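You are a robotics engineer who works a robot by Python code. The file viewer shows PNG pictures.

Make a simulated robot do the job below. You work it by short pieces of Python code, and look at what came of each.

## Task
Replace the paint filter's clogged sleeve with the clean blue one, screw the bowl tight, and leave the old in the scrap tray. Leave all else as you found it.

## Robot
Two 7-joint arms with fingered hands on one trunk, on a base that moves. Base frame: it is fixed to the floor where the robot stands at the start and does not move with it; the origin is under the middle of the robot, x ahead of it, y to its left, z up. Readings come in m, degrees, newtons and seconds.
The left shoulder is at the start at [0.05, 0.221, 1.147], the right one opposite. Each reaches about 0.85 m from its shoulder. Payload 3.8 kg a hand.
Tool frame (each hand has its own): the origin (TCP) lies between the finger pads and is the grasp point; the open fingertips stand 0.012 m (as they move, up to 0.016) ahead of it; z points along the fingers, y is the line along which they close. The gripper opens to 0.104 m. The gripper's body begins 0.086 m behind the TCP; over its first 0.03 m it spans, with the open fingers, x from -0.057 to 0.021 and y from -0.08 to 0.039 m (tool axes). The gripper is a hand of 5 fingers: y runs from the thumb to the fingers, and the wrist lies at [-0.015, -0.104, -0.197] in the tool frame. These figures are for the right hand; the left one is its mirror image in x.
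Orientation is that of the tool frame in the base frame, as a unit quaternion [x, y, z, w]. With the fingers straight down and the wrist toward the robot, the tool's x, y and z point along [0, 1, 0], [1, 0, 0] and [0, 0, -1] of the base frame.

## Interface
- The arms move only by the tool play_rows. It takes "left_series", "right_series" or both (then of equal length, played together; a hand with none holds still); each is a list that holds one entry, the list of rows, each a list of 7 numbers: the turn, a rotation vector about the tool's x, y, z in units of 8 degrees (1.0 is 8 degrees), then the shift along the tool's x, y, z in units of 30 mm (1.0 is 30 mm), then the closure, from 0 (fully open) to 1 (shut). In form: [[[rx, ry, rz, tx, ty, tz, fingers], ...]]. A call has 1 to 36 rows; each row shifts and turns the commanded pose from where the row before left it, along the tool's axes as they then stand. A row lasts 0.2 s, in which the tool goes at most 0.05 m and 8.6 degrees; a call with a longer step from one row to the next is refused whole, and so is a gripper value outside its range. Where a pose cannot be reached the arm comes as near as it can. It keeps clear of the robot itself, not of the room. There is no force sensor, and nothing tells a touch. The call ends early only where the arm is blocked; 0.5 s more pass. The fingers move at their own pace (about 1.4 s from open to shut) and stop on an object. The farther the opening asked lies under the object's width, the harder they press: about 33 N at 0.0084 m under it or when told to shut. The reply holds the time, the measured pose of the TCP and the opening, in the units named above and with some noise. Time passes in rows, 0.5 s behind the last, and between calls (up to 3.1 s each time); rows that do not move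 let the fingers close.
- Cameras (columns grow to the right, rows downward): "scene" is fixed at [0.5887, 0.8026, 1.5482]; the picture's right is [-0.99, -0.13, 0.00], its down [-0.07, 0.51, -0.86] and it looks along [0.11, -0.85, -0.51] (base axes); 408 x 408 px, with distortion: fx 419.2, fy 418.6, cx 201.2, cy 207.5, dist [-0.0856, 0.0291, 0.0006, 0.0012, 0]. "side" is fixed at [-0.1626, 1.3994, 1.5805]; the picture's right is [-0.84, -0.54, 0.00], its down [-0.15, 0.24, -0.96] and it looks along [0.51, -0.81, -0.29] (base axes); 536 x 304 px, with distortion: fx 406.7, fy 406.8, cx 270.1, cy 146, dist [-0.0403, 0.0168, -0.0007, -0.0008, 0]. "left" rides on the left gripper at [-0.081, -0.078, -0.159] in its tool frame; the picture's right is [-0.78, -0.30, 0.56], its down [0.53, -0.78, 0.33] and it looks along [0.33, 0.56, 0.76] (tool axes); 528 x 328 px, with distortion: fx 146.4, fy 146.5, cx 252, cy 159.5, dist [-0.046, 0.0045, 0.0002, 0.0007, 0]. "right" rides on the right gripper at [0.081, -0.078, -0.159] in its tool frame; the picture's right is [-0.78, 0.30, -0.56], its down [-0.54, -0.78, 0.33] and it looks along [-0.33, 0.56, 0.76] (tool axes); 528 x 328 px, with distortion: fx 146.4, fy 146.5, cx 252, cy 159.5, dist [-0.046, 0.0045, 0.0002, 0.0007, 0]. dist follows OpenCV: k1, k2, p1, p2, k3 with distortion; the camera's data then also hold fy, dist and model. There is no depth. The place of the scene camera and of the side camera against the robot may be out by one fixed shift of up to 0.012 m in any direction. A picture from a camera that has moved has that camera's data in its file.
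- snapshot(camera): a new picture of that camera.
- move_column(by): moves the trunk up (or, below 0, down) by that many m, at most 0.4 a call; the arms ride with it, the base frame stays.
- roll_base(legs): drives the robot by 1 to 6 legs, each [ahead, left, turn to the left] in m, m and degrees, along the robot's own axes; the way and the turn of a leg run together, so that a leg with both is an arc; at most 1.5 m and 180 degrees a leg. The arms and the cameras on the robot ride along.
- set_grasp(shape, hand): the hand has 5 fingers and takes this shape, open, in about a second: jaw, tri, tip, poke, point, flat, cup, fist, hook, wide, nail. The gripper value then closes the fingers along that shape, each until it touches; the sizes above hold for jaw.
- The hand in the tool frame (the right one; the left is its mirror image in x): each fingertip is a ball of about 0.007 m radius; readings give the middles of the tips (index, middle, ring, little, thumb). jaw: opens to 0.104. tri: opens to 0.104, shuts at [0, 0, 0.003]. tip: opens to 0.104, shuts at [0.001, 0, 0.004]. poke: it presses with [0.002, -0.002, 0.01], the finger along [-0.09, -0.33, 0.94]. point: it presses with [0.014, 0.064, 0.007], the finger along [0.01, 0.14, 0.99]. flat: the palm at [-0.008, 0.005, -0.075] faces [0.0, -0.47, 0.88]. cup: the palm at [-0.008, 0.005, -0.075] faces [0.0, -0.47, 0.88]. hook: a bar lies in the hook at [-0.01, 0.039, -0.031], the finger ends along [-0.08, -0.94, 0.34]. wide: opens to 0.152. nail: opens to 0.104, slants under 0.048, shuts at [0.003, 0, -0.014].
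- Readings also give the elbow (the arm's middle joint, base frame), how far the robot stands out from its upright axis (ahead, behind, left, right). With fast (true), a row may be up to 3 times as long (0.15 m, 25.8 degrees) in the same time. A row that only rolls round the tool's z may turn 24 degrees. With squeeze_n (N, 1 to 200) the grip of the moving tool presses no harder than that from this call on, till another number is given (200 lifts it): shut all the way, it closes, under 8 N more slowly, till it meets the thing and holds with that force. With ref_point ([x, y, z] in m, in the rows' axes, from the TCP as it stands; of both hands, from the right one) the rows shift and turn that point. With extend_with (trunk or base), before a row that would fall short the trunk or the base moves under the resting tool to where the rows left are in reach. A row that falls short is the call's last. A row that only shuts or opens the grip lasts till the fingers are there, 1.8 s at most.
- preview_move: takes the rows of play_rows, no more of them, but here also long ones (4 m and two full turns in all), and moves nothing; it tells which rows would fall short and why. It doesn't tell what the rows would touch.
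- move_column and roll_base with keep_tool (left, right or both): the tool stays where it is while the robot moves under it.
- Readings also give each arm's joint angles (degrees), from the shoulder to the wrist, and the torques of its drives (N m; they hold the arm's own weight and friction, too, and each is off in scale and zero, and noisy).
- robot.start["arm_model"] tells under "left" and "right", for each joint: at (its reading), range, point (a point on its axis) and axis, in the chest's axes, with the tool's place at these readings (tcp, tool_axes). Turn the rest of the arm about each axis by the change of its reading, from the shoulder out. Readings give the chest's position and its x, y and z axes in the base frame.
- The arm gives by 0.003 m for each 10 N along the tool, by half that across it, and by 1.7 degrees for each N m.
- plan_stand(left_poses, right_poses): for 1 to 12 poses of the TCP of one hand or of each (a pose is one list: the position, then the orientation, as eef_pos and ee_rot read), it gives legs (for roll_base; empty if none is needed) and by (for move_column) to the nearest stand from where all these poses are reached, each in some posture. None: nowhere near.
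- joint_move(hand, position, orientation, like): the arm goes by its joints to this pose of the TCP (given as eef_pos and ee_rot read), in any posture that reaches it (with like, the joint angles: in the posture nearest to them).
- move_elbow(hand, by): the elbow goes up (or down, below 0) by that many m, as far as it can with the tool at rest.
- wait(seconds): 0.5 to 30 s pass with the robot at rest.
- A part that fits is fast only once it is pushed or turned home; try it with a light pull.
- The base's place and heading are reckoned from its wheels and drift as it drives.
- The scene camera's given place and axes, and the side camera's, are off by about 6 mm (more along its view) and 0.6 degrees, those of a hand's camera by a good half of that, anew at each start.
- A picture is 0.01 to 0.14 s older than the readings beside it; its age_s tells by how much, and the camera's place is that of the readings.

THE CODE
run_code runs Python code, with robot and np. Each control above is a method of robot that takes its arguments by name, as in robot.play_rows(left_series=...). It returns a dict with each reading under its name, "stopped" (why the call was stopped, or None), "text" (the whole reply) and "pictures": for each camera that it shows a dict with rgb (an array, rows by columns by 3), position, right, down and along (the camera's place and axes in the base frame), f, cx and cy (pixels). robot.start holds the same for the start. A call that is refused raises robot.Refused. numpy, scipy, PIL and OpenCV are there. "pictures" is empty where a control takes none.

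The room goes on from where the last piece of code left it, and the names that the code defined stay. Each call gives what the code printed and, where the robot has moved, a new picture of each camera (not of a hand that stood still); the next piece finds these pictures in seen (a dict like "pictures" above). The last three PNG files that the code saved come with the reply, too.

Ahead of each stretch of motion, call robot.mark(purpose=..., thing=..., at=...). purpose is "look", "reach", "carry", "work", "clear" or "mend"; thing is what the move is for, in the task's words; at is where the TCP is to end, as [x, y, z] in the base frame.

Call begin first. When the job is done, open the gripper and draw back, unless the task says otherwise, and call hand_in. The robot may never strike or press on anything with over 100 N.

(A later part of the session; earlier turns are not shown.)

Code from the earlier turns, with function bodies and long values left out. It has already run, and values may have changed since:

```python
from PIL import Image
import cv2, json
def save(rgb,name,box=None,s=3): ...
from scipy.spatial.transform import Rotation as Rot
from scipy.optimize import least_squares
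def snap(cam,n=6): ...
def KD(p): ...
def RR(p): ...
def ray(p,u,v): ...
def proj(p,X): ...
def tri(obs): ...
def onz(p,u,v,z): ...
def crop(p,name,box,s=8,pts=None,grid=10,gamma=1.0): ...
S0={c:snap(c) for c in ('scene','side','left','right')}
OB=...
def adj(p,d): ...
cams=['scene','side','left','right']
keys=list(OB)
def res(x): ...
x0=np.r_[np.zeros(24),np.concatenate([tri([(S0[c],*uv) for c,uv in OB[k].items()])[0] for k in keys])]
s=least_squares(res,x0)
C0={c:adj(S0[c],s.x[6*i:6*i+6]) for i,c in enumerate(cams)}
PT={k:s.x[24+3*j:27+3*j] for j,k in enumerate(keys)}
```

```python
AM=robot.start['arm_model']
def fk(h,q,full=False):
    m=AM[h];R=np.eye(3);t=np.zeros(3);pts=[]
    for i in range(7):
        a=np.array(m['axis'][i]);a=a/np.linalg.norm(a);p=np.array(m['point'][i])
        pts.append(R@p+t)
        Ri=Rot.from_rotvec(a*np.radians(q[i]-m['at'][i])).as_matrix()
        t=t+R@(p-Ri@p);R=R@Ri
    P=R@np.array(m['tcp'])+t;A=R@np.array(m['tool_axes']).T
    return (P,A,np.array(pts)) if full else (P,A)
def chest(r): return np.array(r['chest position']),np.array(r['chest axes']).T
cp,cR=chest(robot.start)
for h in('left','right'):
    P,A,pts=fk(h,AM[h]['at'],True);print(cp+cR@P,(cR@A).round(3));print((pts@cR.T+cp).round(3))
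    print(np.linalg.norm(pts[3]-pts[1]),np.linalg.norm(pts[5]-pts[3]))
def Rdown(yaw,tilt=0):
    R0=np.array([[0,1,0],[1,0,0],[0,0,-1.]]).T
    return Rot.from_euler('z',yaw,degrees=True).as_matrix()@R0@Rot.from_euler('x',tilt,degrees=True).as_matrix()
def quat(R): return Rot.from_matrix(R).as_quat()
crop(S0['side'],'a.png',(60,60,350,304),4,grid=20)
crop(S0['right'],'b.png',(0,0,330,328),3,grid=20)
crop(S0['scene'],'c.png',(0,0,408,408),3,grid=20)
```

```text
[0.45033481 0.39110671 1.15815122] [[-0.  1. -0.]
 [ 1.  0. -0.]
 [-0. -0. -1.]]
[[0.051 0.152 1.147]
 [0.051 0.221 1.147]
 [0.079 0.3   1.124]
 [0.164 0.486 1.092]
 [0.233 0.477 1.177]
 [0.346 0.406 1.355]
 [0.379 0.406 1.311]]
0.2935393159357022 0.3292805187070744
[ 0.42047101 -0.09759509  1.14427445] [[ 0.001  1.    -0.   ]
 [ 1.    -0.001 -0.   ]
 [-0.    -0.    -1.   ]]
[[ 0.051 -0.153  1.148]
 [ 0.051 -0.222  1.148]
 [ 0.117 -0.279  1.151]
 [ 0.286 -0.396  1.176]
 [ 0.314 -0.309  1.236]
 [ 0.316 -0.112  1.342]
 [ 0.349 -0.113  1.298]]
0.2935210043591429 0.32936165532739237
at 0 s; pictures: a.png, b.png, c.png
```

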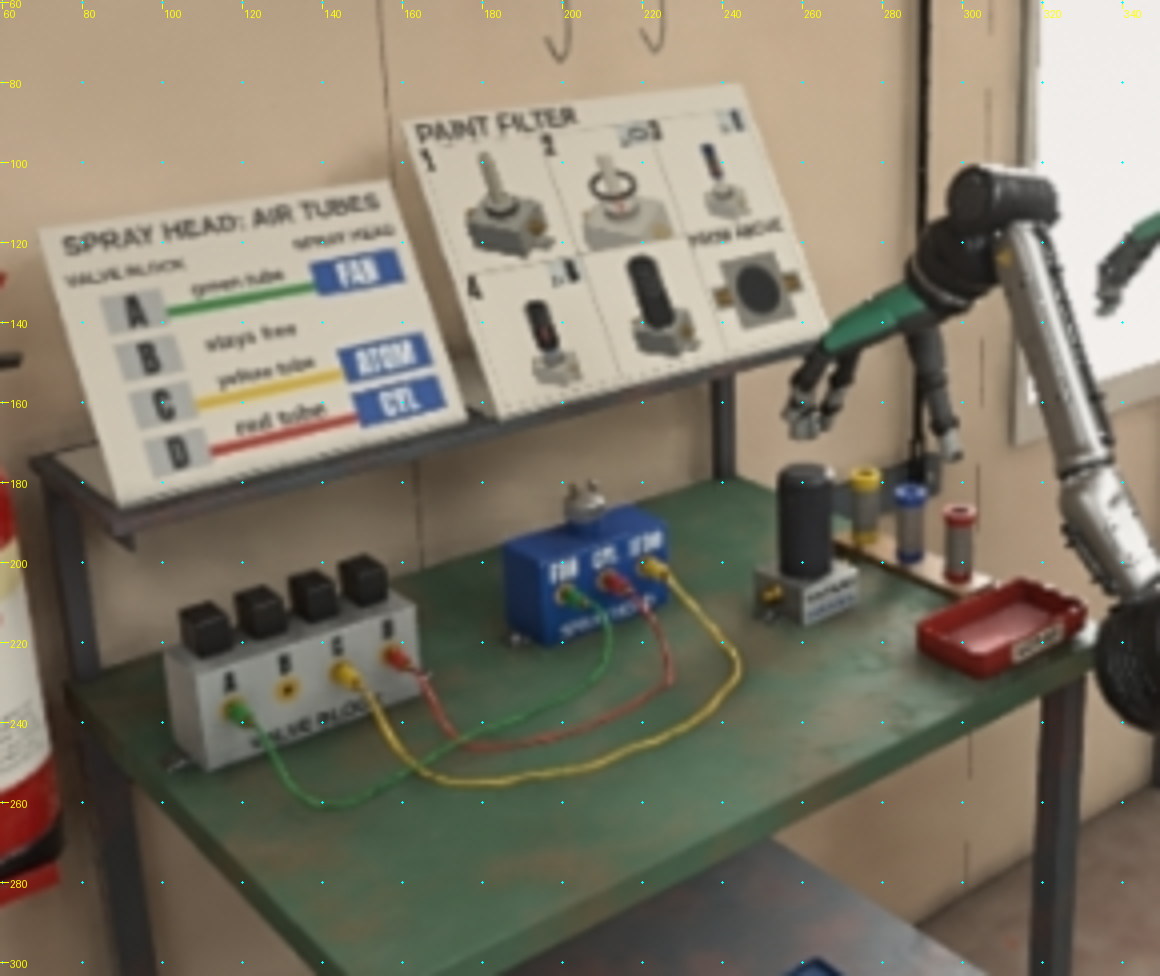

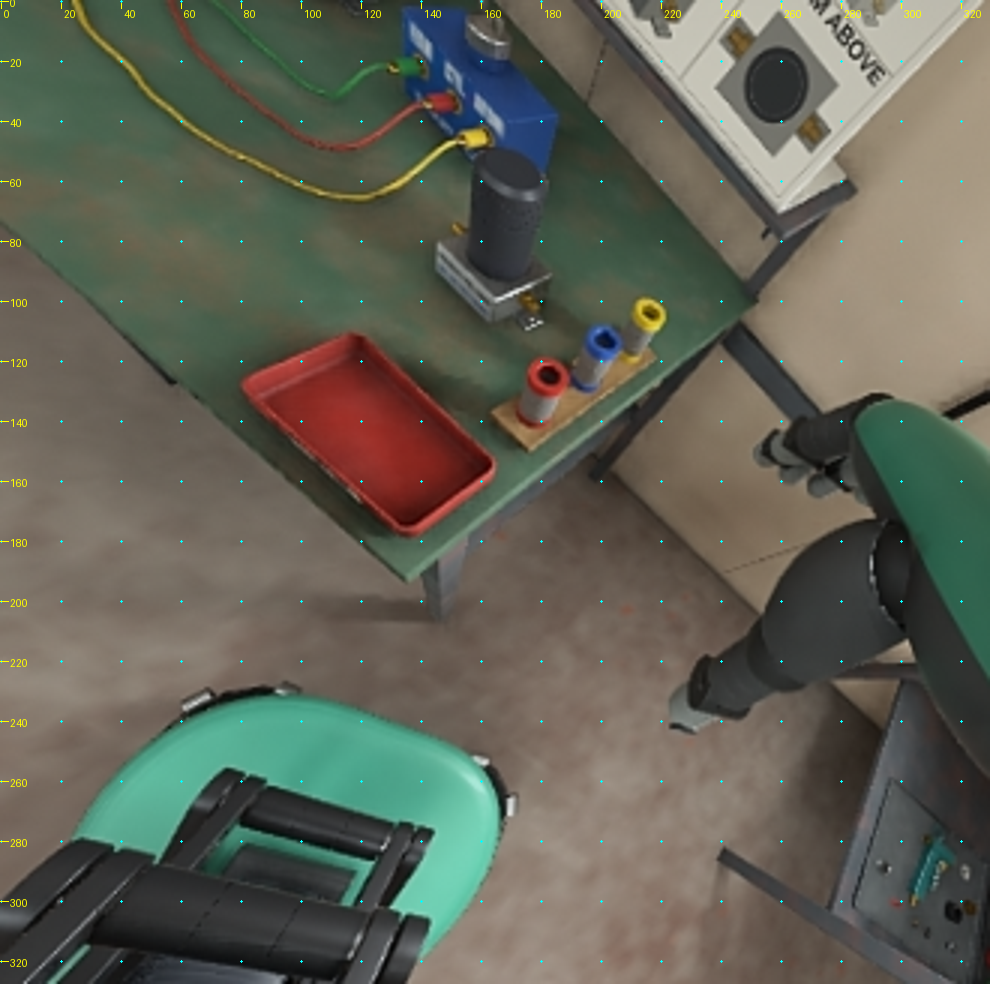

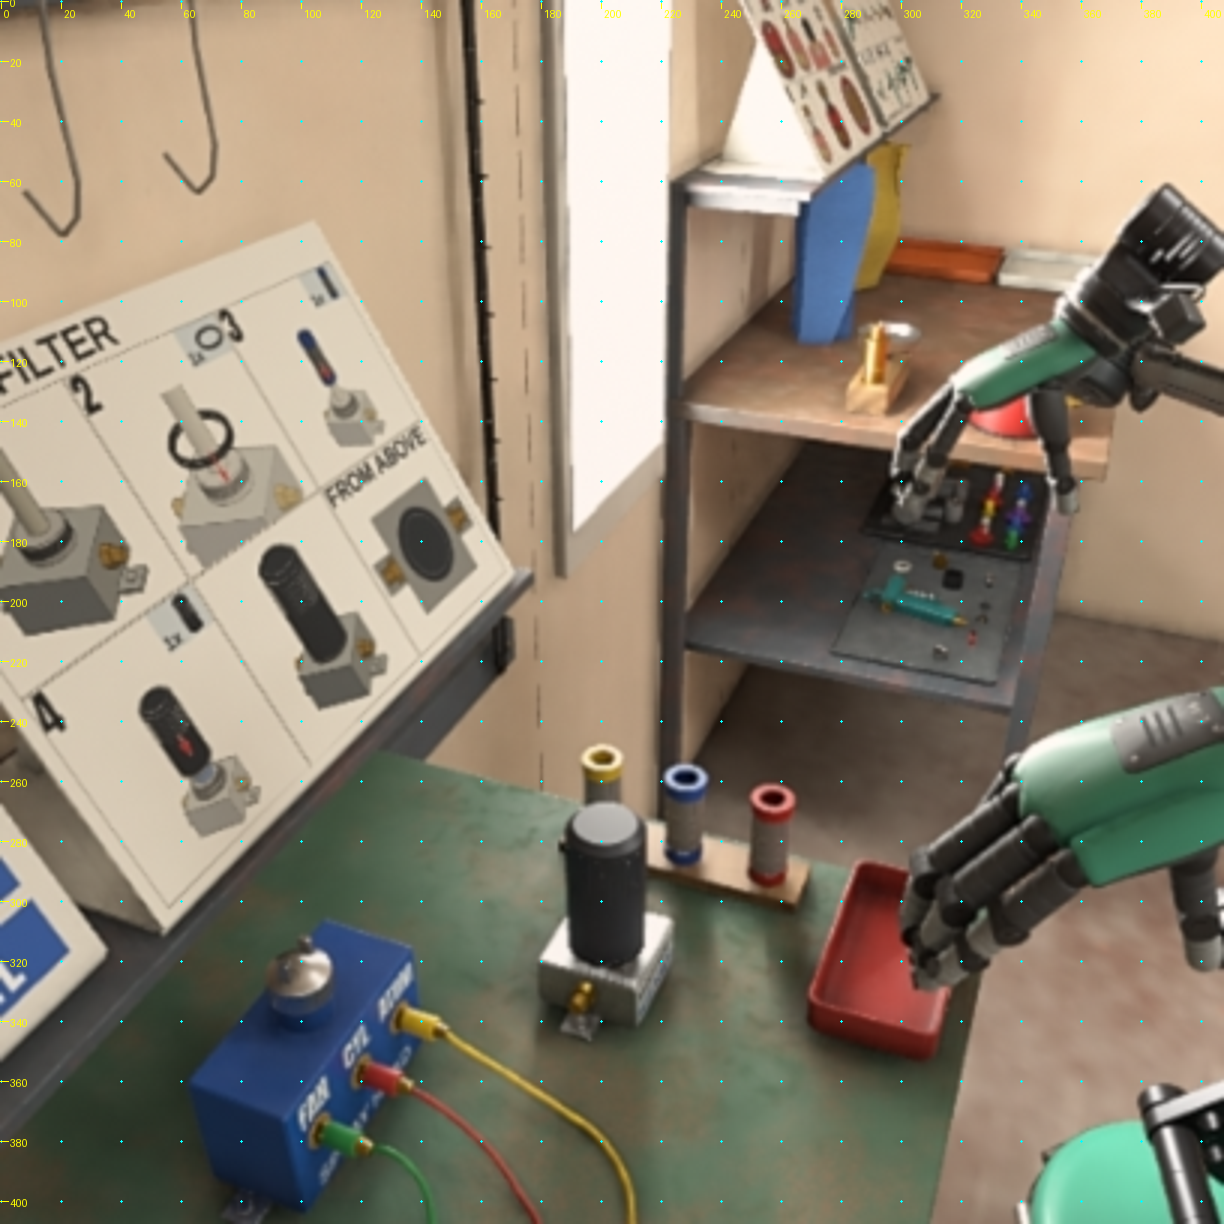

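```python
print('board BL',tri([(C0['scene'],53,311),(C0['side'],184,164),(C0['left'],232,71.5)]))
print('board BR',tri([(C0['scene'],171,190),(C0['right'],259,67)]))
print('shelf R',tri([(C0['scene'],177,190),(C0['right'],259,70)]))
print('spray knob',tri([(C0['scene'],100,320),(C0['side'],205.5,184),(C0['left'],269,83)]))
for uv in [(80,127),(118,110.5),(164.5,154),(135.5,178)]: print('tray',onz(C0['right'],*uv,0.897).round(3))
for uv in [(360.5,139),(437,112),(465,143),(376,171)]: print('trayL',onz(C0['left'],*uv,0.897).round(3))
for uv in [(0,75),(135.3,193),(250,100)]: print('table',onz(C0['right'],*uv,0.868).round(3))
for uv in [(100,232),(155,252),(60,245)]: print('base',onz(C0['right'],*uv,0.25).round(3),onz(C0['right'],*uv,0.15).round(3))
print('leg',onz(C0['right'],147,207,0).round(3))
def ik(h,P,A,cp,cR,q0,w=0.0005):
    lo,hi=np.array(AM[h]['range']).T
    Pc=cR.T@(P-cp);Ac=cR.T@A
    def f(q):
        p,a=fk(h,q);return np.r_[(p-Pc)*10,Rot.from_matrix(a@Ac.T).as_rotvec(),w*np.radians(q-q0)]
    s=least_squares(f,np.clip(q0,lo+2.1,hi-2.1),bounds=(lo+2,hi-2),max_nfev=60)
    e=f(s.x);return s.x,np.linalg.norm(e[:3])/10,np.degrees(np.linalg.norm(e[3:6]))
B=np.array([0.671,0.1595,0.99])
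for dx,dy,dz in[(0,0,0),(0.08,0,0),(0.08,0,0.1),(0.08,0.1,0.05)]:
  for h in('left','right'):
    out=[]
    for sg in(1,-1):
        q=np.array(AM[h]['at'])
        for yaw in range(0,sg*181,sg*20):
            q,e,a=ik(h,B,Rdown(yaw),cp+[dx,dy,dz],cR,q)
            if e<0.001 and a<0.5: out.append(yaw)
    print(dx,dy,dz,h,sorted(set(out)))
```

```text
board BL (array([0.8755471 , 0.36671568, 1.08761935]), [array([-0.4, -1.4]), array([0.2, 0.6]), array([-0.3,  0.1])])
board BR (array([ 0.76818087, -0.02960207,  1.09454558]), [array([-0.1, -0.1]), array([-0.1,  0.1])])
shelf R (array([ 0.75526246, -0.03363961,  1.0940313 ]), [array([-0.2, -0.4]), array([-0.3,  0.2])])
spray knob (array([0.83984879, 0.29052969, 0.99039946]), [array([-0.4,  1.6]), array([0.8, 0.4]), array([-0.6, -1.2])])
tray [0.451 0.209 0.897]
tray [0.531 0.188 0.897]
tray [0.494 0.042 0.897]
tray [0.411 0.059 0.897]
trayL [0.531 0.189 0.897]
trayL [0.495 0.04  0.897]
trayL [0.415 0.059 0.897]
trayL [0.445 0.212 0.897]
table [0.474 0.391 0.868]
table [0.385 0.044 0.868]
table [ 0.938 -0.091  0.868]
base [0.221 0.15  0.25 ] [0.209 0.166 0.15 ]
base [ 0.219 -0.13   0.25 ] [ 0.208 -0.141  0.15 ]
base [0.126 0.248 0.25 ] [0.105 0.273 0.15 ]
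leg [0.421 0.047 0.   ]
0 0 0 left [-80, -60, -40, -20, 0, 20, 40, 60, 80]
0 0 0 right []
0.08 0 0 left [-120, -100, -80, -60, -40, -20, 0, 20, 40, 60, 80, 100, 120]
0.08 0 0 right [-20, 0, 20, 40, 60, 80]
0.08 0 0.1 left [-120, -100, -80, -60, -40, -20, 0, 20, 40, 60, 80, 100, 120]
0.08 0 0.1 right [-20, 0, 20, 40, 60, 80]
0.08 0.1 0.05 left [-120, -100, -80, -60, -40, -20, 0, 20, 40, 60, 80, 100]
0.08 0.1 0.05 right [-60, -40, -20, 0, 20, 40, 60, 80, 100]
at 0 s; pictures: none, as the robot has not moved
```

```python
np.set_printoptions(suppress=True,linewidth=160)
def stand(dx,dy,th,dz=0):
    Rz=Rot.from_euler('z',th,degrees=True).as_matrix()
    return Rz@cp+[dx,dy,dz],Rz@cR
def path(h,poses,st,q0=None,show=True):
    q=np.array(AM[h]['at'] if q0 is None else q0);lo,hi=np.array(AM[h]['range']).T
    for P,yaw in poses:
        q,e,a=ik(h,np.array(P),Rdown(yaw),*st,q)
        el=st[0]+st[1]@fk(h,q,True)[2][3]
        if show: print(h[0],np.round(P,2),yaw,q.round(0),'e',round(e,4),round(a,1),'el',el.round(2))
    return q
for cand in[(0.10,0.12,-14,0.0),(0.10,0.12,-14,0.08),(0.11,0.10,0,0.0)]:
    st=stand(*cand);print(cand)
    path('left',[(B,y) for y in(-30,-60,-90,-110,-90,-60,-30,0,30,60,75)]+[(B+[0,0,.12],y) for y in(60,0,-60)],st)
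    path('right',[(B+[0,0,.1],30),(B,30),((0.47,0.125,0.93),30),((0.628,0.029,0.94),30)],st)
```

```text
(0.1, 0.12, -14, 0.0)
l [0.67 0.16 0.99] -30 [ 63.  48. -41. 111.  55. -85.  30.] e 0.0 0.0 el [0.43 0.48 1.04]
l [0.67 0.16 0.99] -60 [ 62.  48. -37. 102.  74. -81.  -7.] e 0.0 0.0 el [0.43 0.47 1.04]
l [0.67 0.16 0.99] -90 [ 67.  42. -38.  88.  90. -90. -41.] e 0.0 0.0 el [0.45 0.45 1.05]
l [0.67 0.16 0.99] -110 [ 74.  38. -43.  77.  97. -98. -61.] e 0.0 0.0 el [0.47 0.42 1.07]
l [0.67 0.16 0.99] -90 [ 68.  43. -40.  88.  91. -89. -41.] e 0.0 0.0 el [0.45 0.45 1.05]
l [0.67 0.16 0.99] -60 [ 63.  48. -38. 102.  75. -80.  -6.] e 0.0 0.0 el [0.43 0.48 1.05]
l [0.67 0.16 0.99] -30 [ 62.  47. -39. 111.  54. -86.  29.] e 0.0 0.0 el [0.43 0.47 1.04]
l [0.67 0.16 0.99] 0 [  67.   43.  -47.  113.   40. -101.   60.] e 0.0 0.0 el [0.45 0.45 1.05]
l [0.67 0.16 0.99] 30 [  84.   39.  -68.  106.   45. -113.   94.] e 0.0 0.0 el [0.47 0.42 1.1 ]
l [0.67 0.16 0.99] 60 [ 109.   32.  -97.   92.   71. -113.  128.] e 0.0 0.0 el [0.49 0.38 1.19]
l [0.67 0.16 0.99] 75 [ 115.   26. -106.   84.   83. -113.  141.] e 0.0 0.0 el [0.49 0.36 1.22]
l [0.67 0.16 1.11] 60 [ 130.   27. -107.   85.   87. -113.  121.] e 0.0 0.0 el [0.46 0.37 1.28]
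l [0.67 0.16 1.11] 0 [ 130.   48. -102.  105.   79.  -84.   70.] e 0.0 0.0 el [0.43 0.47 1.26]
l [0.67 0.16 1.11] -60 [121.  56. -93.  95. 108. -68.  -5.] e 0.0 0.0 el [0.43 0.5  1.22]
r [0.67 0.16 1.09] 30 [102.  -2. -70.  67.  70. -76.  24.] e 0.0 0.0 el [ 0.39 -0.14  1.18]
r [0.67 0.16 0.99] 30 [ 92.   1. -76.  73.  63. -69.  28.] e 0.0 0.0 el [ 0.38 -0.16  1.12]
r [0.47 0.12 0.93] 30 [ 84.  24. -82. 126.  49. -78.  57.] e 0.0 0.0 el [ 0.34 -0.26  1.08]
r [0.63 0.03 0.94] 30 [ 82.  27. -73.  97.  62. -67.  24.] e 0.0 0.0 el [ 0.33 -0.28  1.08]
(0.1, 0.12, -14, 0.08)
l [0.67 0.16 0.99] -30 [ 47.  44. -35. 111.  45. -80.  26.] e 0.0 0.0 el [0.4  0.47 1.07]
l [0.67 0.16 0.99] -60 [ 49.  45. -33. 102.  67. -75. -11.] e 0.0 0.0 el [0.41 0.47 1.08]
l [0.67 0.16 0.99] -90 [ 57.  41. -35.  88.  84. -85. -46.] e 0.0 0.0 el [0.43 0.45 1.09]
l [0.67 0.16 0.99] -110 [ 63.  36. -40.  77.  91. -94. -67.] e 0.0 0.0 el [0.45 0.42 1.11]
l [0.67 0.16 0.99] -90 [ 57.  41. -37.  88.  85. -84. -46.] e 0.0 0.0 el [0.43 0.45 1.09]
l [0.67 0.16 0.99] -60 [ 49.  45. -33. 102.  67. -75. -11.] e 0.0 0.0 el [0.41 0.47 1.08]
l [0.67 0.16 0.99] -30 [ 46.  43. -33. 111.  44. -81.  24.] e 0.0 0.0 el [0.4  0.47 1.06]
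l [0.67 0.16 0.99] 0 [ 47.  36. -37. 113.  24. -97.  53.] e 0.0 0.0 el [0.41 0.43 1.05]
l [0.67 0.16 0.99] 30 [  60.   33.  -51.  106.   22. -113.   85.] e 0.0 0.0 el [0.44 0.4  1.08]
l [0.67 0.16 0.99] 60 [  92.   32.  -89.   92.   57. -113.  129.] e 0.0 0.0 el [0.49 0.38 1.2 ]
l [0.67 0.16 0.99] 75 [  99.   27.  -98.   84.   70. -113.  143.] e 0.0 0.0 el [0.49 0.36 1.23]
l [0.67 0.16 1.11] 60 [ 116.   31. -101.   91.   77. -113.  127.] e 0.0 0.0 el [0.48 0.38 1.31]
l [0.67 0.16 1.11] 0 [118.  52. -99. 111.  68. -81.  75.] e 0.0 0.0 el [0.44 0.48 1.29]
l [0.67 0.16 1.11] -60 [115.  59. -97. 101. 103. -58.  -5.] e 0.0 0.0 el [0.42 0.51 1.27]
r [0.67 0.16 1.09] 30 [104.   3. -88.  73.  78. -61.  30.] e 0.0 0.0 el [ 0.38 -0.16  1.26]
r [0.67 0.16 0.99] 30 [ 96.   3. -94.  73.  69. -53.  34.] e 0.0 0.0 el [ 0.38 -0.16  1.21]
r [0.47 0.12 0.93] 30 [  90.   24. -101.  123.   41.  -64.   67.] e 0.0 0.0 el [ 0.34 -0.26  1.18]
r [0.63 0.03 0.94] 30 [ 88.  28. -92.  95.  62. -50.  31.] e 0.0 0.0 el [ 0.33 -0.28  1.18]
(0.11, 0.1, 0, 0.0)
l [0.67 0.16 0.99] -30 [ 74.  34. -54. 101.  57. -81.  25.] e 0.0 0.0 el [0.4  0.47 1.06]
l [0.67 0.16 0.99] -60 [ 74.  33. -51.  91.  77. -78. -12.] e 0.0 0.0 el [0.4  0.46 1.06]
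l [0.67 0.16 0.99] -90 [ 79.  26. -52.  75.  93. -88. -48.] e 0.0 0.0 el [0.42 0.43 1.08]
l [0.67 0.16 0.99] -110 [ 84.  20. -54.  61.  98. -98. -69.] e 0.0 0.0 el [0.44 0.4  1.09]
l [0.67 0.16 0.99] -90 [ 79.  27. -52.  75.  93. -88. -48.] e 0.0 0.0 el [0.42 0.43 1.08]
l [0.67 0.16 0.99] -60 [ 75.  33. -52.  91.  77. -78. -12.] e 0.0 0.0 el [0.4  0.46 1.06]
l [0.67 0.16 0.99] -30 [ 73.  33. -53. 101.  56. -82.  25.] e 0.0 0.0 el [0.4  0.46 1.06]
l [0.67 0.16 0.99] 0 [ 75.  28. -57. 103.  41. -96.  56.] e 0.0 0.0 el [0.42 0.44 1.06]
l [0.67 0.16 0.99] 30 [  82.   21.  -65.   96.   37. -111.   85.] e 0.0 0.0 el [0.44 0.4  1.08]
l [0.67 0.16 0.99] 60 [ 103.   15.  -90.   82.   63. -113.  120.] e 0.0 0.0 el [0.45 0.37 1.17]
l [0.67 0.16 0.99] 75 [ 109.    9.  -99.   72.   76. -113.  132.] e 0.0 0.0 el [0.45 0.34 1.2 ]
l [0.67 0.16 1.11] 60 [ 123.   12.  -97.   74.   80. -113.  113.] e 0.0 0.0 el [0.43 0.35 1.27]
l [0.67 0.16 1.11] 0 [120.  33. -91.  96.  76. -83.  64.] e 0.0 0.0 el [0.4  0.45 1.25]
l [0.67 0.16 1.11] -60 [107.  37. -77.  84. 103. -73. -11.] e 0.0 0.0 el [0.41 0.47 1.2 ]
r [0.67 0.16 1.09] 30 [ 98.  16. -66.  85.  65. -83.  35.] e 0.0 0.0 el [ 0.45 -0.18  1.16]
r [0.67 0.16 0.99] 30 [ 88.  19. -72.  90.  58. -75.  38.] e 0.0 0.0 el [ 0.44 -0.19  1.11]
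r [0.47 0.12 0.93] 30 [ 78.  34. -78. 136.  45. -87.  65.] e 0.0 0.0 el [ 0.4  -0.26  1.06]
r [0.63 0.03 0.94] 30 [ 70.  43. -60. 113.  55. -75.  32.] e 0.0 0.0 el [ 0.37 -0.3   1.05]
at 0 s; pictures: none, as the robot has not moved
```

```python
robot.mark(purpose='reach',thing="paint filter's bowl",at=[0.55,0.48,1.158])
r=robot.roll_base(legs=[[0.10,0.09,0]])
print(r['text'])
```

```text
clock: 1.9
left_eef_pos: [0.5543, 0.483, 1.1568]
left_ee_rot: [0.707, 0.707, -0.001, 0.001]
left_gripper_width: 0.1035
left_shape: jaw
left_fingertips: [[-0.0061, 0.0575, 0.0026], [0.0112, 0.0591, 0.0042], [0.0279, 0.0598, 0.0007], [0.042, 0.0566, -0.0187], [0.0001, -0.0589, 0.002]]
left_joint angles: [58.6, 65.4, -1.6, 109.8, 70.8, -109.6, 19.8]
left_joint torques: [10.79, 6.26, 5.0, 0.56, -0.3, 0.81, 0.07]
left_elbow: [0.2672, 0.5769, 1.0936]
right_eef_pos: [0.523, -0.0043, 1.1428]
right_ee_rot: [0.707, 0.707, -0.001, 0.0]
right_gripper_width: 0.1036
right_shape: jaw
right_fingertips: [[0.0059, 0.0586, 0.0027], [-0.0115, 0.0596, 0.0045], [-0.0282, 0.0582, 0.0002], [-0.0434, 0.0564, -0.0185], [0.0, -0.0582, 0.0021]]
right_joint angles: [100.9, 41.2, -55.5, 123.7, 73.7, -111.8, 71.7]
right_joint torques: [12.22, -1.04, 7.17, -2.6, -0.71, 0.23, 0.19]
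right_elbow: [0.3891, -0.3025, 1.176]
trunk travel left (down, up): [-0.225, 0.231]
robot x, y, heading: [0.1029, 0.0924, 0.0]
stands out: [0.527, 0.386, 0.561, 0.464]
chest position: [0.1158, 0.0919, 1.1521]
chest axes: [[0.9899, 0.0017, -0.142], [-0.0019, 1.0, -0.0009], [0.142, 0.0011, 0.9899]]
at 2 s; pictures: scene, right, left, side
```

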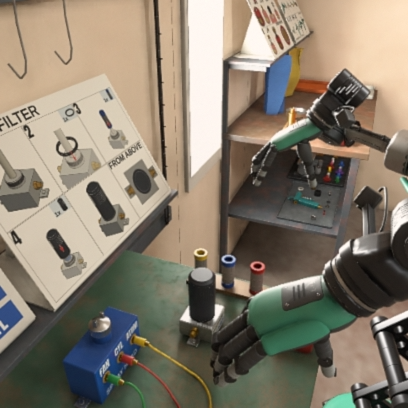

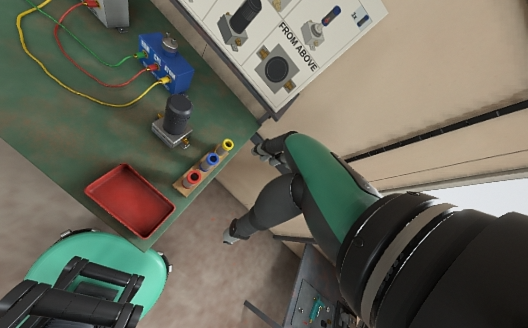

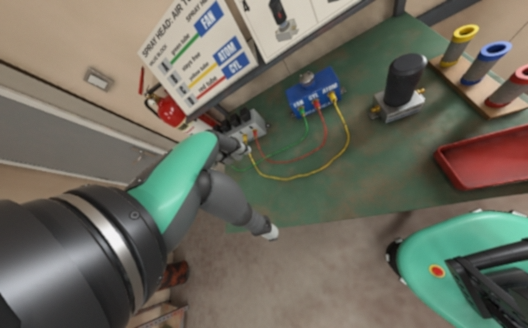

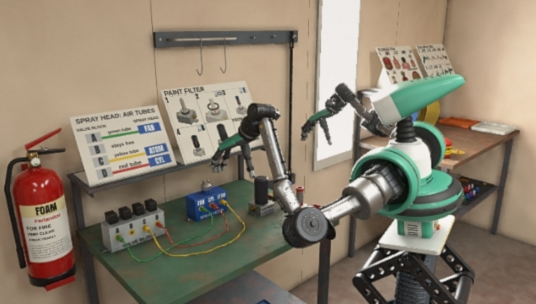

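```python
S1={c:snap(c) for c in ('left','right')}
crop(S1['left'],'a.png',(360,15,528,145),6)
crop(S1['right'],'b.png',(140,85,245,205),9)
last=r
def meas(r,h): return np.array(r[h+'_eef_pos'],float),Rot.from_quat(r[h+'_ee_rot']).as_matrix()
CMD={h:meas(r,h) for h in('left','right')}
GR={'left':0.,'right':0.}
def mkrows(cur,poses):
    P,A=cur;rows=[]
    for Q,Bm,g in poses:
        rv=Rot.from_matrix(A.T@Bm).as_rotvec(degrees=True)/8;t=A.T@(np.array(Q)-P)/0.03
        rows.append([float(x) for x in(*rv,*t,g)]);P,A=np.array(Q,float),Bm
    return rows
def yawof(A): return np.degrees(np.arctan2(A[1,1],A[0,1]))
def seg(cur,P,A,g0,g1=None,n=None,v=0.035,w=8.0,ease=True):
    P0,A0=cur;P=np.array(P,float);g1=g0 if g1 is None else g1
    rv=Rot.from_matrix(A0.T@A).as_rotvec()
    if n is None: n=max(1,int(np.ceil(max(np.linalg.norm(P-P0)/v,np.degrees(np.linalg.norm(rv))/w)-1e-6)))
    out=[]
    for i in range(1,n+1):
        s=i/n
        out.append((P0+(P-P0)*s,A0@Rot.from_rotvec(rv*s).as_matrix(),g0+(g1-g0)*s))
    return out
ps=seg(CMD['left'],B+[0,0,0.07],Rdown(-120),0)
ps+=seg(ps[-1][:2],B,Rdown(-120),0)
ps+=seg(ps[-1][:2],B,Rdown(40),0,w=20)
print(len(ps))
pv=robot.preview_move(left_series=[mkrows(CMD['left'],ps)])
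print(pv['text'])
```

```text
26
every row is in reach
left fingertips at the last pose, as now bent (base frame): [[0.718, 0.193, 0.986], [0.708, 0.207, 0.985], [0.697, 0.221, 0.99], [0.685, 0.23, 1.009], [0.624, 0.122, 0.987]]
at 2 s; pictures: scene, side, a.png, b.png
```

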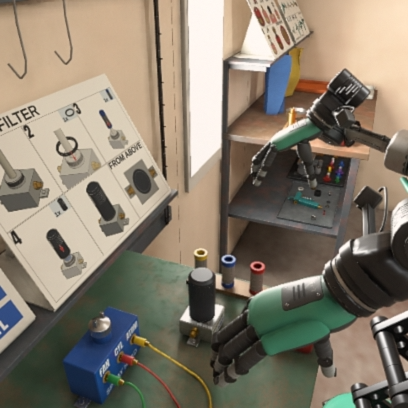

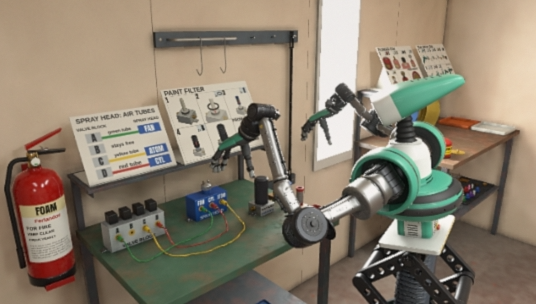

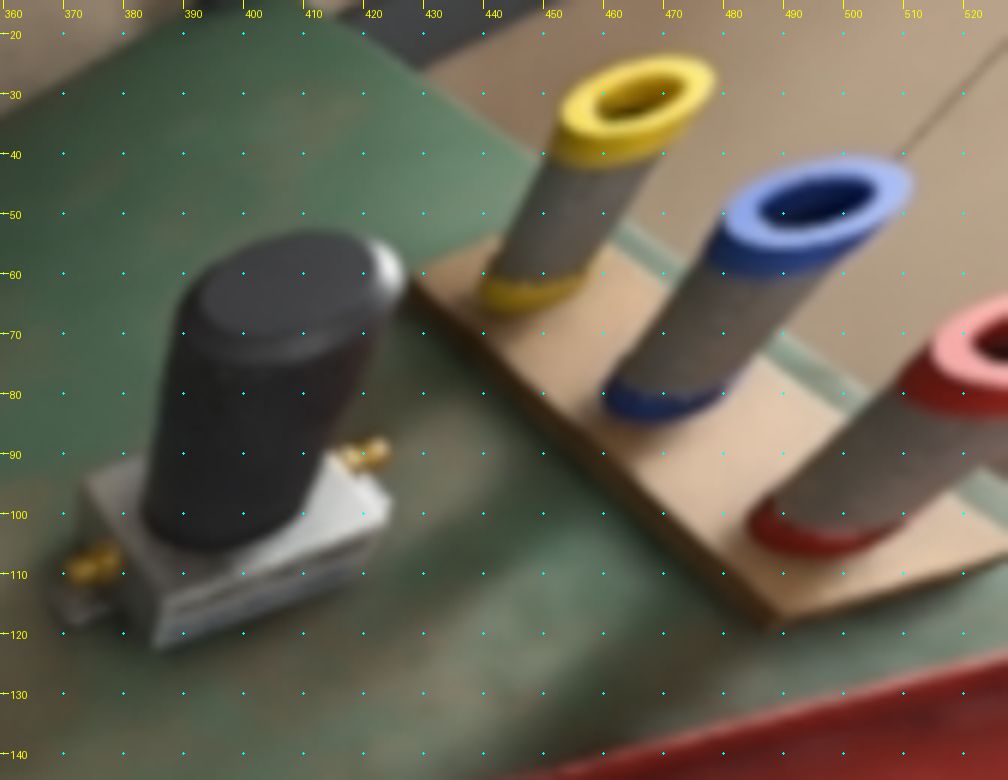

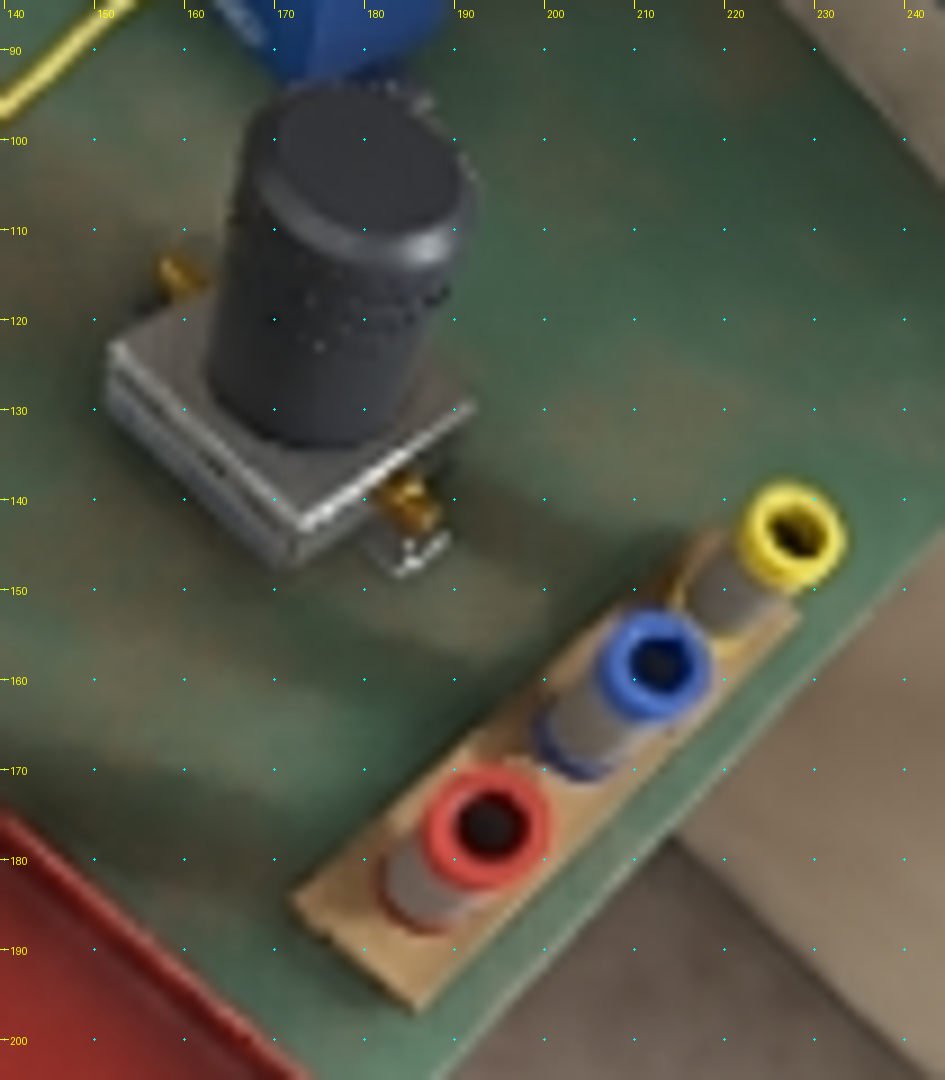

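```python
def snap(cam,n=6):
    rs=[robot.snapshot(camera=cam) for i in range(n)]
    ps=[x['pictures'][cam] for x in rs]
    p=dict(ps[-1]); p['rgb']=np.mean([q['rgb'].astype(float) for q in ps],0)
    for k in ('position','right','down','along'): p[k]=np.mean([q[k] for q in ps],0)
    p['cam']=cam
    if 'left_eef_pos' in rs[0]:
        for h in('left','right'):
            p[h+'_P']=np.mean([x[h+'_eef_pos'] for x in rs],0)
            p[h+'_A']=Rot.from_quat([x[h+'_ee_rot'] for x in rs]).mean().as_matrix()
        p['spread']=np.std([x['left_eef_pos'] for x in rs],0)
    return p
t=snap('left');print({k:v for k,v in t.items() if k!='rgb'})
V={}
for c in S0: V[c+'0']=dict(S0[c],cam=c,stand=0)
for c in S1: V[c+'1']=dict(S1[c],cam=c,stand=1)
O={k:{c+'0':uv for c,uv in o.items()} for k,o in OB.items()}
def add(view,**kw):
    for k,uv in kw.items(): O.setdefault(k,{})[view]=uv
add('left1',bowl=(406.5,61.5),yel=(465.8,30.4),blue=(495.5,48.0),hFL=(386.6,114.3),hFR=(424.6,99.7),hBL=(373,95),hFLb=(385.2,123),plankFL=(489.5,117.3))
add('right1',bowl=(179.5,102.3),yel=(227.7,143.6),blue=(212.8,158.1),red=(194.2,176.1),hFL=(151.8,122.8),hFR=(172.9,143.3),hBR=(192.3,129.8),plankFL=(172,184.6),plankFR=(186,196.6))
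add('right0',hBR=(183.4,91.2))
def fastproj(p,X):
    c=(np.atleast_2d(X)-p['position'])@RR(p).T
    x=c[:,0]/c[:,2];y=c[:,1]/c[:,2];k1,k2,p1,p2,k3=p['dist'];r2=x*x+y*y;g=1+k1*r2+k2*r2*r2
    xd=x*g+2*p1*x*y+p2*(r2+2*x*x);yd=y*g+p1*(r2+2*y*y)+2*p2*x*y
    return np.c_[p['f']*xd+p['cx'],p['fy']*yd+p['cy']]
proj=lambda p,X:fastproj(p,np.array(X,float))
CAL={c:np.zeros(6) for c in cams};DR=np.zeros(3)
def cal(p,cal_=None,dr=None,e=None):
    d=(CAL if cal_ is None else cal_)[p['cam']];dr=DR if dr is None else dr
    M=RR(p).T;u,_,vt=np.linalg.svd(M);M=u@vt
    pos=p['position']+M@d[:3];M=M@Rot.from_rotvec(d[3:]).as_matrix()
    if p.get('stand',1)==0 and p['cam'] in('left','right'):
        Rz=Rot.from_rotvec([0,0,dr[2]]).as_matrix();pos=Rz@pos+[dr[0],dr[1],0];M=Rz@M
    if e is not None: pos=pos+e[:3];M=Rot.from_rotvec(e[3:]).as_matrix()@M
    q=dict(p);q['position']=pos;q['right'],q['down'],q['along']=M.T
    return q
def bundle(extra=None,verbose=True):
    global CAL,DR,PT,CV
    keys=[k for k in O if len(O[k])>1];hv=[v for v in V if V[v]['cam'] in('left','right')]
    n0=27+6*len(hv)
    def un(x):
        c={c:x[6*i:6*i+6] for i,c in enumerate(cams)};E={v:x[27+6*i:33+6*i] for i,v in enumerate(hv)}
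        return c,x[24:27],{v:cal(V[v],c,x[24:27],E.get(v)) for v in V},{k:x[n0+3*j:n0+3*j+3] for j,k in enumerate(keys)}
    def res(x):
        c,dr,C,X=un(x);r=[]
        for v in V:
            ks=[k for k in keys if v in O[k]]
            if ks: r+=list(((proj(C[v],[X[k] for k in ks])-[O[k][v] for k in ks])/np.array([[0.3 if k in('yel','blue','red') else 0.55] for k in ks])).ravel())
        for i,cc in enumerate(cams):
            s=(0.009,0.008) if i<2 else (0.0025,0.005)
            r+=list(c[cc][:3]/s[0])+list(c[cc][3:]/s[1])
        r+=list(dr/[0.004,0.004,0.005]);r+=list((x[27:n0].reshape(-1,6)/[.0004,.0004,.0004,.001,.001,.001]).ravel())
        if extra: r+=list(extra(c,C,X))
        return np.array(r)
    x0=np.r_[np.zeros(n0),np.concatenate([tri([(V[v],*uv) for v,uv in O[k].items()])[0] for k in keys])]
    s=least_squares(res,x0,loss='soft_l1',x_scale=0.001)
    CAL,DR,CV,PT=un(s.x)
    cov=np.linalg.inv(s.jac.T@s.jac);sd=np.sqrt(np.diag(cov))
    if verbose:
        print('cost',s.cost,'drift',DR.round(4))
        for c in cams: print(c,CAL[c].round(4))
        for j,k in enumerate(keys): print(k,PT[k].round(4),sd[n0+3*j:n0+3*j+3].round(4),{v:tuple((proj(CV[v],PT[k])[0]-uv).round(1)) for v,uv in O[k].items() if np.abs(proj(CV[v],PT[k])[0]-uv).max()>1})
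bundle()
print((PT['hFL']+PT['hBR'])/2,(PT['hFR']+PT['hBL'])/2)
```

```text
{'position': array([0.475 , 0.4031, 1.315 ]), 'right': array([-0.2948, -0.7771, -0.556 ]), 'down': array([-0.7787,  0.5326, -0.3315]), 'along': array([ 0.5537,  0.3353, -0.7622]), 'f': 146.4, 'cx': 252.0, 'cy': 159.5, 'fy': 146.5, 'dist': array([-0.046 ,  0.0045,  0.0002,  0.0007,  0.    ]), 'model': 'radial', 'age_s': 0.036, 'cam': 'left'}
cost 18.042480946510935 drift [ 0.0024  0.0017 -0.0017]
scene [-0.0012  0.0033  0.0018  0.0049 -0.0048 -0.001 ]
side [-0.004  -0.0026  0.0006  0.0026 -0.0032 -0.0002]
left [-0.0006  0.0014 -0.001  -0.0057  0.003  -0.0004]
right [ 0.0007 -0.      0.0013 -0.0014  0.0018  0.0054]
bowl [0.6764 0.16   1.0108] [0.0031 0.0027 0.0037] {}
yel [0.6987 0.0111 0.9539] [0.0034 0.0034 0.0044] {}
blue [0.6318 0.0284 0.9545] [0.003  0.0032 0.0042] {}
red [0.5651 0.0453 0.9551] [0.0027 0.003  0.0042] {}
hFL [0.6503 0.2028 0.9077] [0.0031 0.0027 0.0046] {}
hFR [0.6319 0.1326 0.9068] [0.003  0.0029 0.0045] {}
hFLb [0.6489 0.2035 0.8696] [0.0032 0.0029 0.0048] {}
hBL [0.7196 0.1859 0.9055] [0.0036 0.0034 0.005 ] {}
tcorner [0.3888 0.045  0.8635] [0.0028 0.0035 0.0054] {}
plankFL [0.5436 0.0757 0.8781] [0.0028 0.0031 0.0048] {}
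plankFR [0.5314 0.0293 0.8785] [0.0028 0.0034 0.0051] {}
hBR [0.7    0.1139 0.9085] [0.007  0.0035 0.0094] {}
[0.67516695 0.15834527 0.90809063] [0.67579028 0.15922857 0.90613928]
at 2 s; pictures: none, as the robot has not moved
```

```python
def show(r,hs=('left','right')):
    print('t',r['clock'],'stopped',r['stopped'])
    for h in hs:
        P,A=meas(r,h);Pc,Ac=CMD[h]
        print(h,P,'yaw',round(yawof(A),1),'dP mm',((P-Pc)*1000).round(1),'dR',Rot.from_matrix(A@Ac.T).as_rotvec(degrees=True).round(1),'w',r[h+'_gripper_width'])
        print('   q',r[h+'_joint angles'],'tau',r[h+'_joint torques'],'elb',r[h+'_elbow'])
def play(left=None,right=None,preview=False,**kw):
    global last
    a={};n=max(len(x) for x in(left,right) if x)
    for h,ps in(('left',left),('right',right)):
        if ps:
            ps=list(ps)+[ps[-1]]*(n-len(ps));a[h+'_series']=[mkrows(CMD[h],ps)]
    if preview:
        pv=robot.preview_move(**a);print(pv['text']);return pv
    r=robot.play_rows(**a,**kw);last=r
    for h,ps in(('left',left),('right',right)):
        if ps: CMD[h]=(np.array(ps[-1][0],float),ps[-1][1]);GR[h]=ps[-1][2]
    show(r,[h for h,ps in(('left',left),('right',right)) if ps])
    extra=[l for l in r['text'].split('\n') if not l.startswith(('left_','right_','clock','trunk travel','robot x','stands out','chest'))]
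    if extra: print(extra)
    return r
def bez(cur,ctrl,A1,g0,g1=None,n=12,ease=True,rs=(0,1)):
    P0,A0=cur;pts=[np.array(P0,float)]+[np.array(c,float) for c in ctrl];g1=g0 if g1 is None else g1
    def b(s):
        q=pts
        while len(q)>1: q=[q[i]*(1-s)+q[i+1]*s for i in range(len(q)-1)]
        return q[0]
    ss=np.linspace(0,1,400);cur_=np.array([b(s) for s in ss]);L=np.r_[0,np.cumsum(np.linalg.norm(np.diff(cur_,axis=0),axis=1))]
    rv=Rot.from_matrix(A0.T@A1).as_rotvec();out=[]
    sp=np.ones(n)
    if ease and n>3: sp[0]=sp[-1]=0.55
    us=np.cumsum(sp)/sp.sum()
    for u in us:
        s=np.interp(u*L[-1],L,ss) if L[-1]>1e-6 else u
        k=np.clip((u-rs[0])/(rs[1]-rs[0]),0,1)
        out.append((b(s),A0@Rot.from_rotvec(rv*k).as_matrix(),g0+(g1-g0)*u))
    return out
AX=np.array([0.676,0.1597])
robot.mark(purpose='reach',thing="paint filter's bowl",at=[0.676,0.16,0.99])
r=robot.set_grasp(shape='tri',hand='left');print(r['left_fingertips'],r['left_eef_pos'],r['left_ee_rot'])
CMD['left']=(np.mean([meas(r,'left')[0],meas(last,'left')[0]],0),Rdown(-0.05))
ps=bez(CMD['left'],[(0.62,0.25,1.12),(*AX,1.10),(*AX,1.04)],Rdown(-120),0,0.1,n=16)
pv=play(left=ps,preview=True)
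if pv['text'].startswith('every'): r=play(left=ps);print(r['left_fingertips'])
```

```text
[[-0.0086, 0.0584, 0.0031], [0.0095, 0.0589, 0.0041], [0.0245, -0.0067, -0.0505], [0.0363, -0.0093, -0.0561], [0.0001, -0.0589, 0.002]] [0.5519, 0.4835, 1.1572] [0.707, 0.707, 0.0, 0.001]
every row is in reach
left fingertips at the last pose, as now bent (base frame): [[0.64, 0.114, 1.038], [0.654, 0.104, 1.037], [0.701, 0.154, 1.092], [0.712, 0.15, 1.097], [0.705, 0.211, 1.039]]
t 6.5 stopped None
left [0.676  0.1589 1.04  ] yaw -119.7 dP mm [ 0.  -0.8  0. ] dR [0.1 0.2 0.3] w 0.0928
   q [94.1, 12.0, -54.3, 43.6, 99.8, -108.8, -81.3] tau [19.38, -0.51, 4.92, 3.03, 0.52, 0.38, 0.19] elb [0.4459, 0.3505, 1.1396]
["left joints allow a turn about the tool's z of: [10.0, -230.0]"]
[[-0.0082, 0.0538, 0.0042], [0.0089, 0.0539, 0.0038], [0.025, -0.0076, -0.0547], [0.0373, -0.0083, -0.0623], [-0.0005, -0.0545, 0.0029]]
at 6 s; pictures: scene, left, side
```

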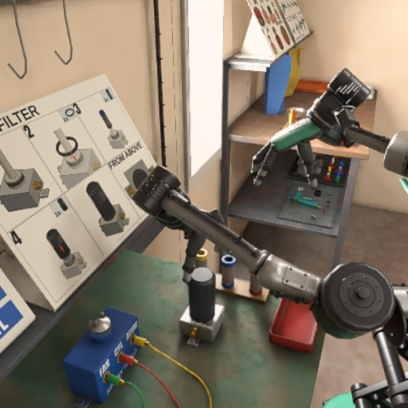

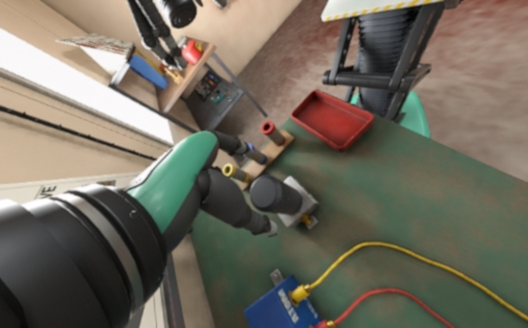

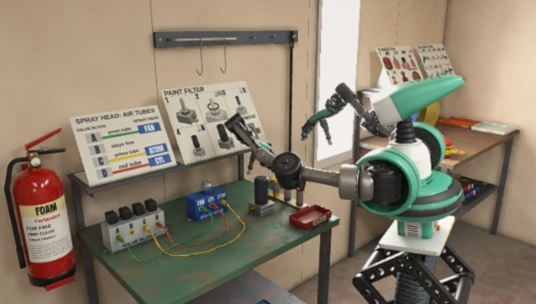

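```python
V['left2']=snap('left',8);V['right2']=snap('right',6);sc2=snap('scene')
ft=np.array(last['left_fingertips']);P,A=CMD['left'];tips=P+ft@A.T
crop(cal(V['left2']),'a.png',(215,110,330,245),8,pts=np.r_[[PT[k] for k in PT],tips])
crop(cal(V['right2']),'b.png',(130,40,245,160),8,pts=np.r_[[PT[k] for k in PT],tips])
crop(cal(sc2),'c.png',(160,215,260,345),8,pts=np.r_[[PT[k] for k in PT],tips])
```

```text
at 6 s; pictures: a.png, b.png, c.png
```

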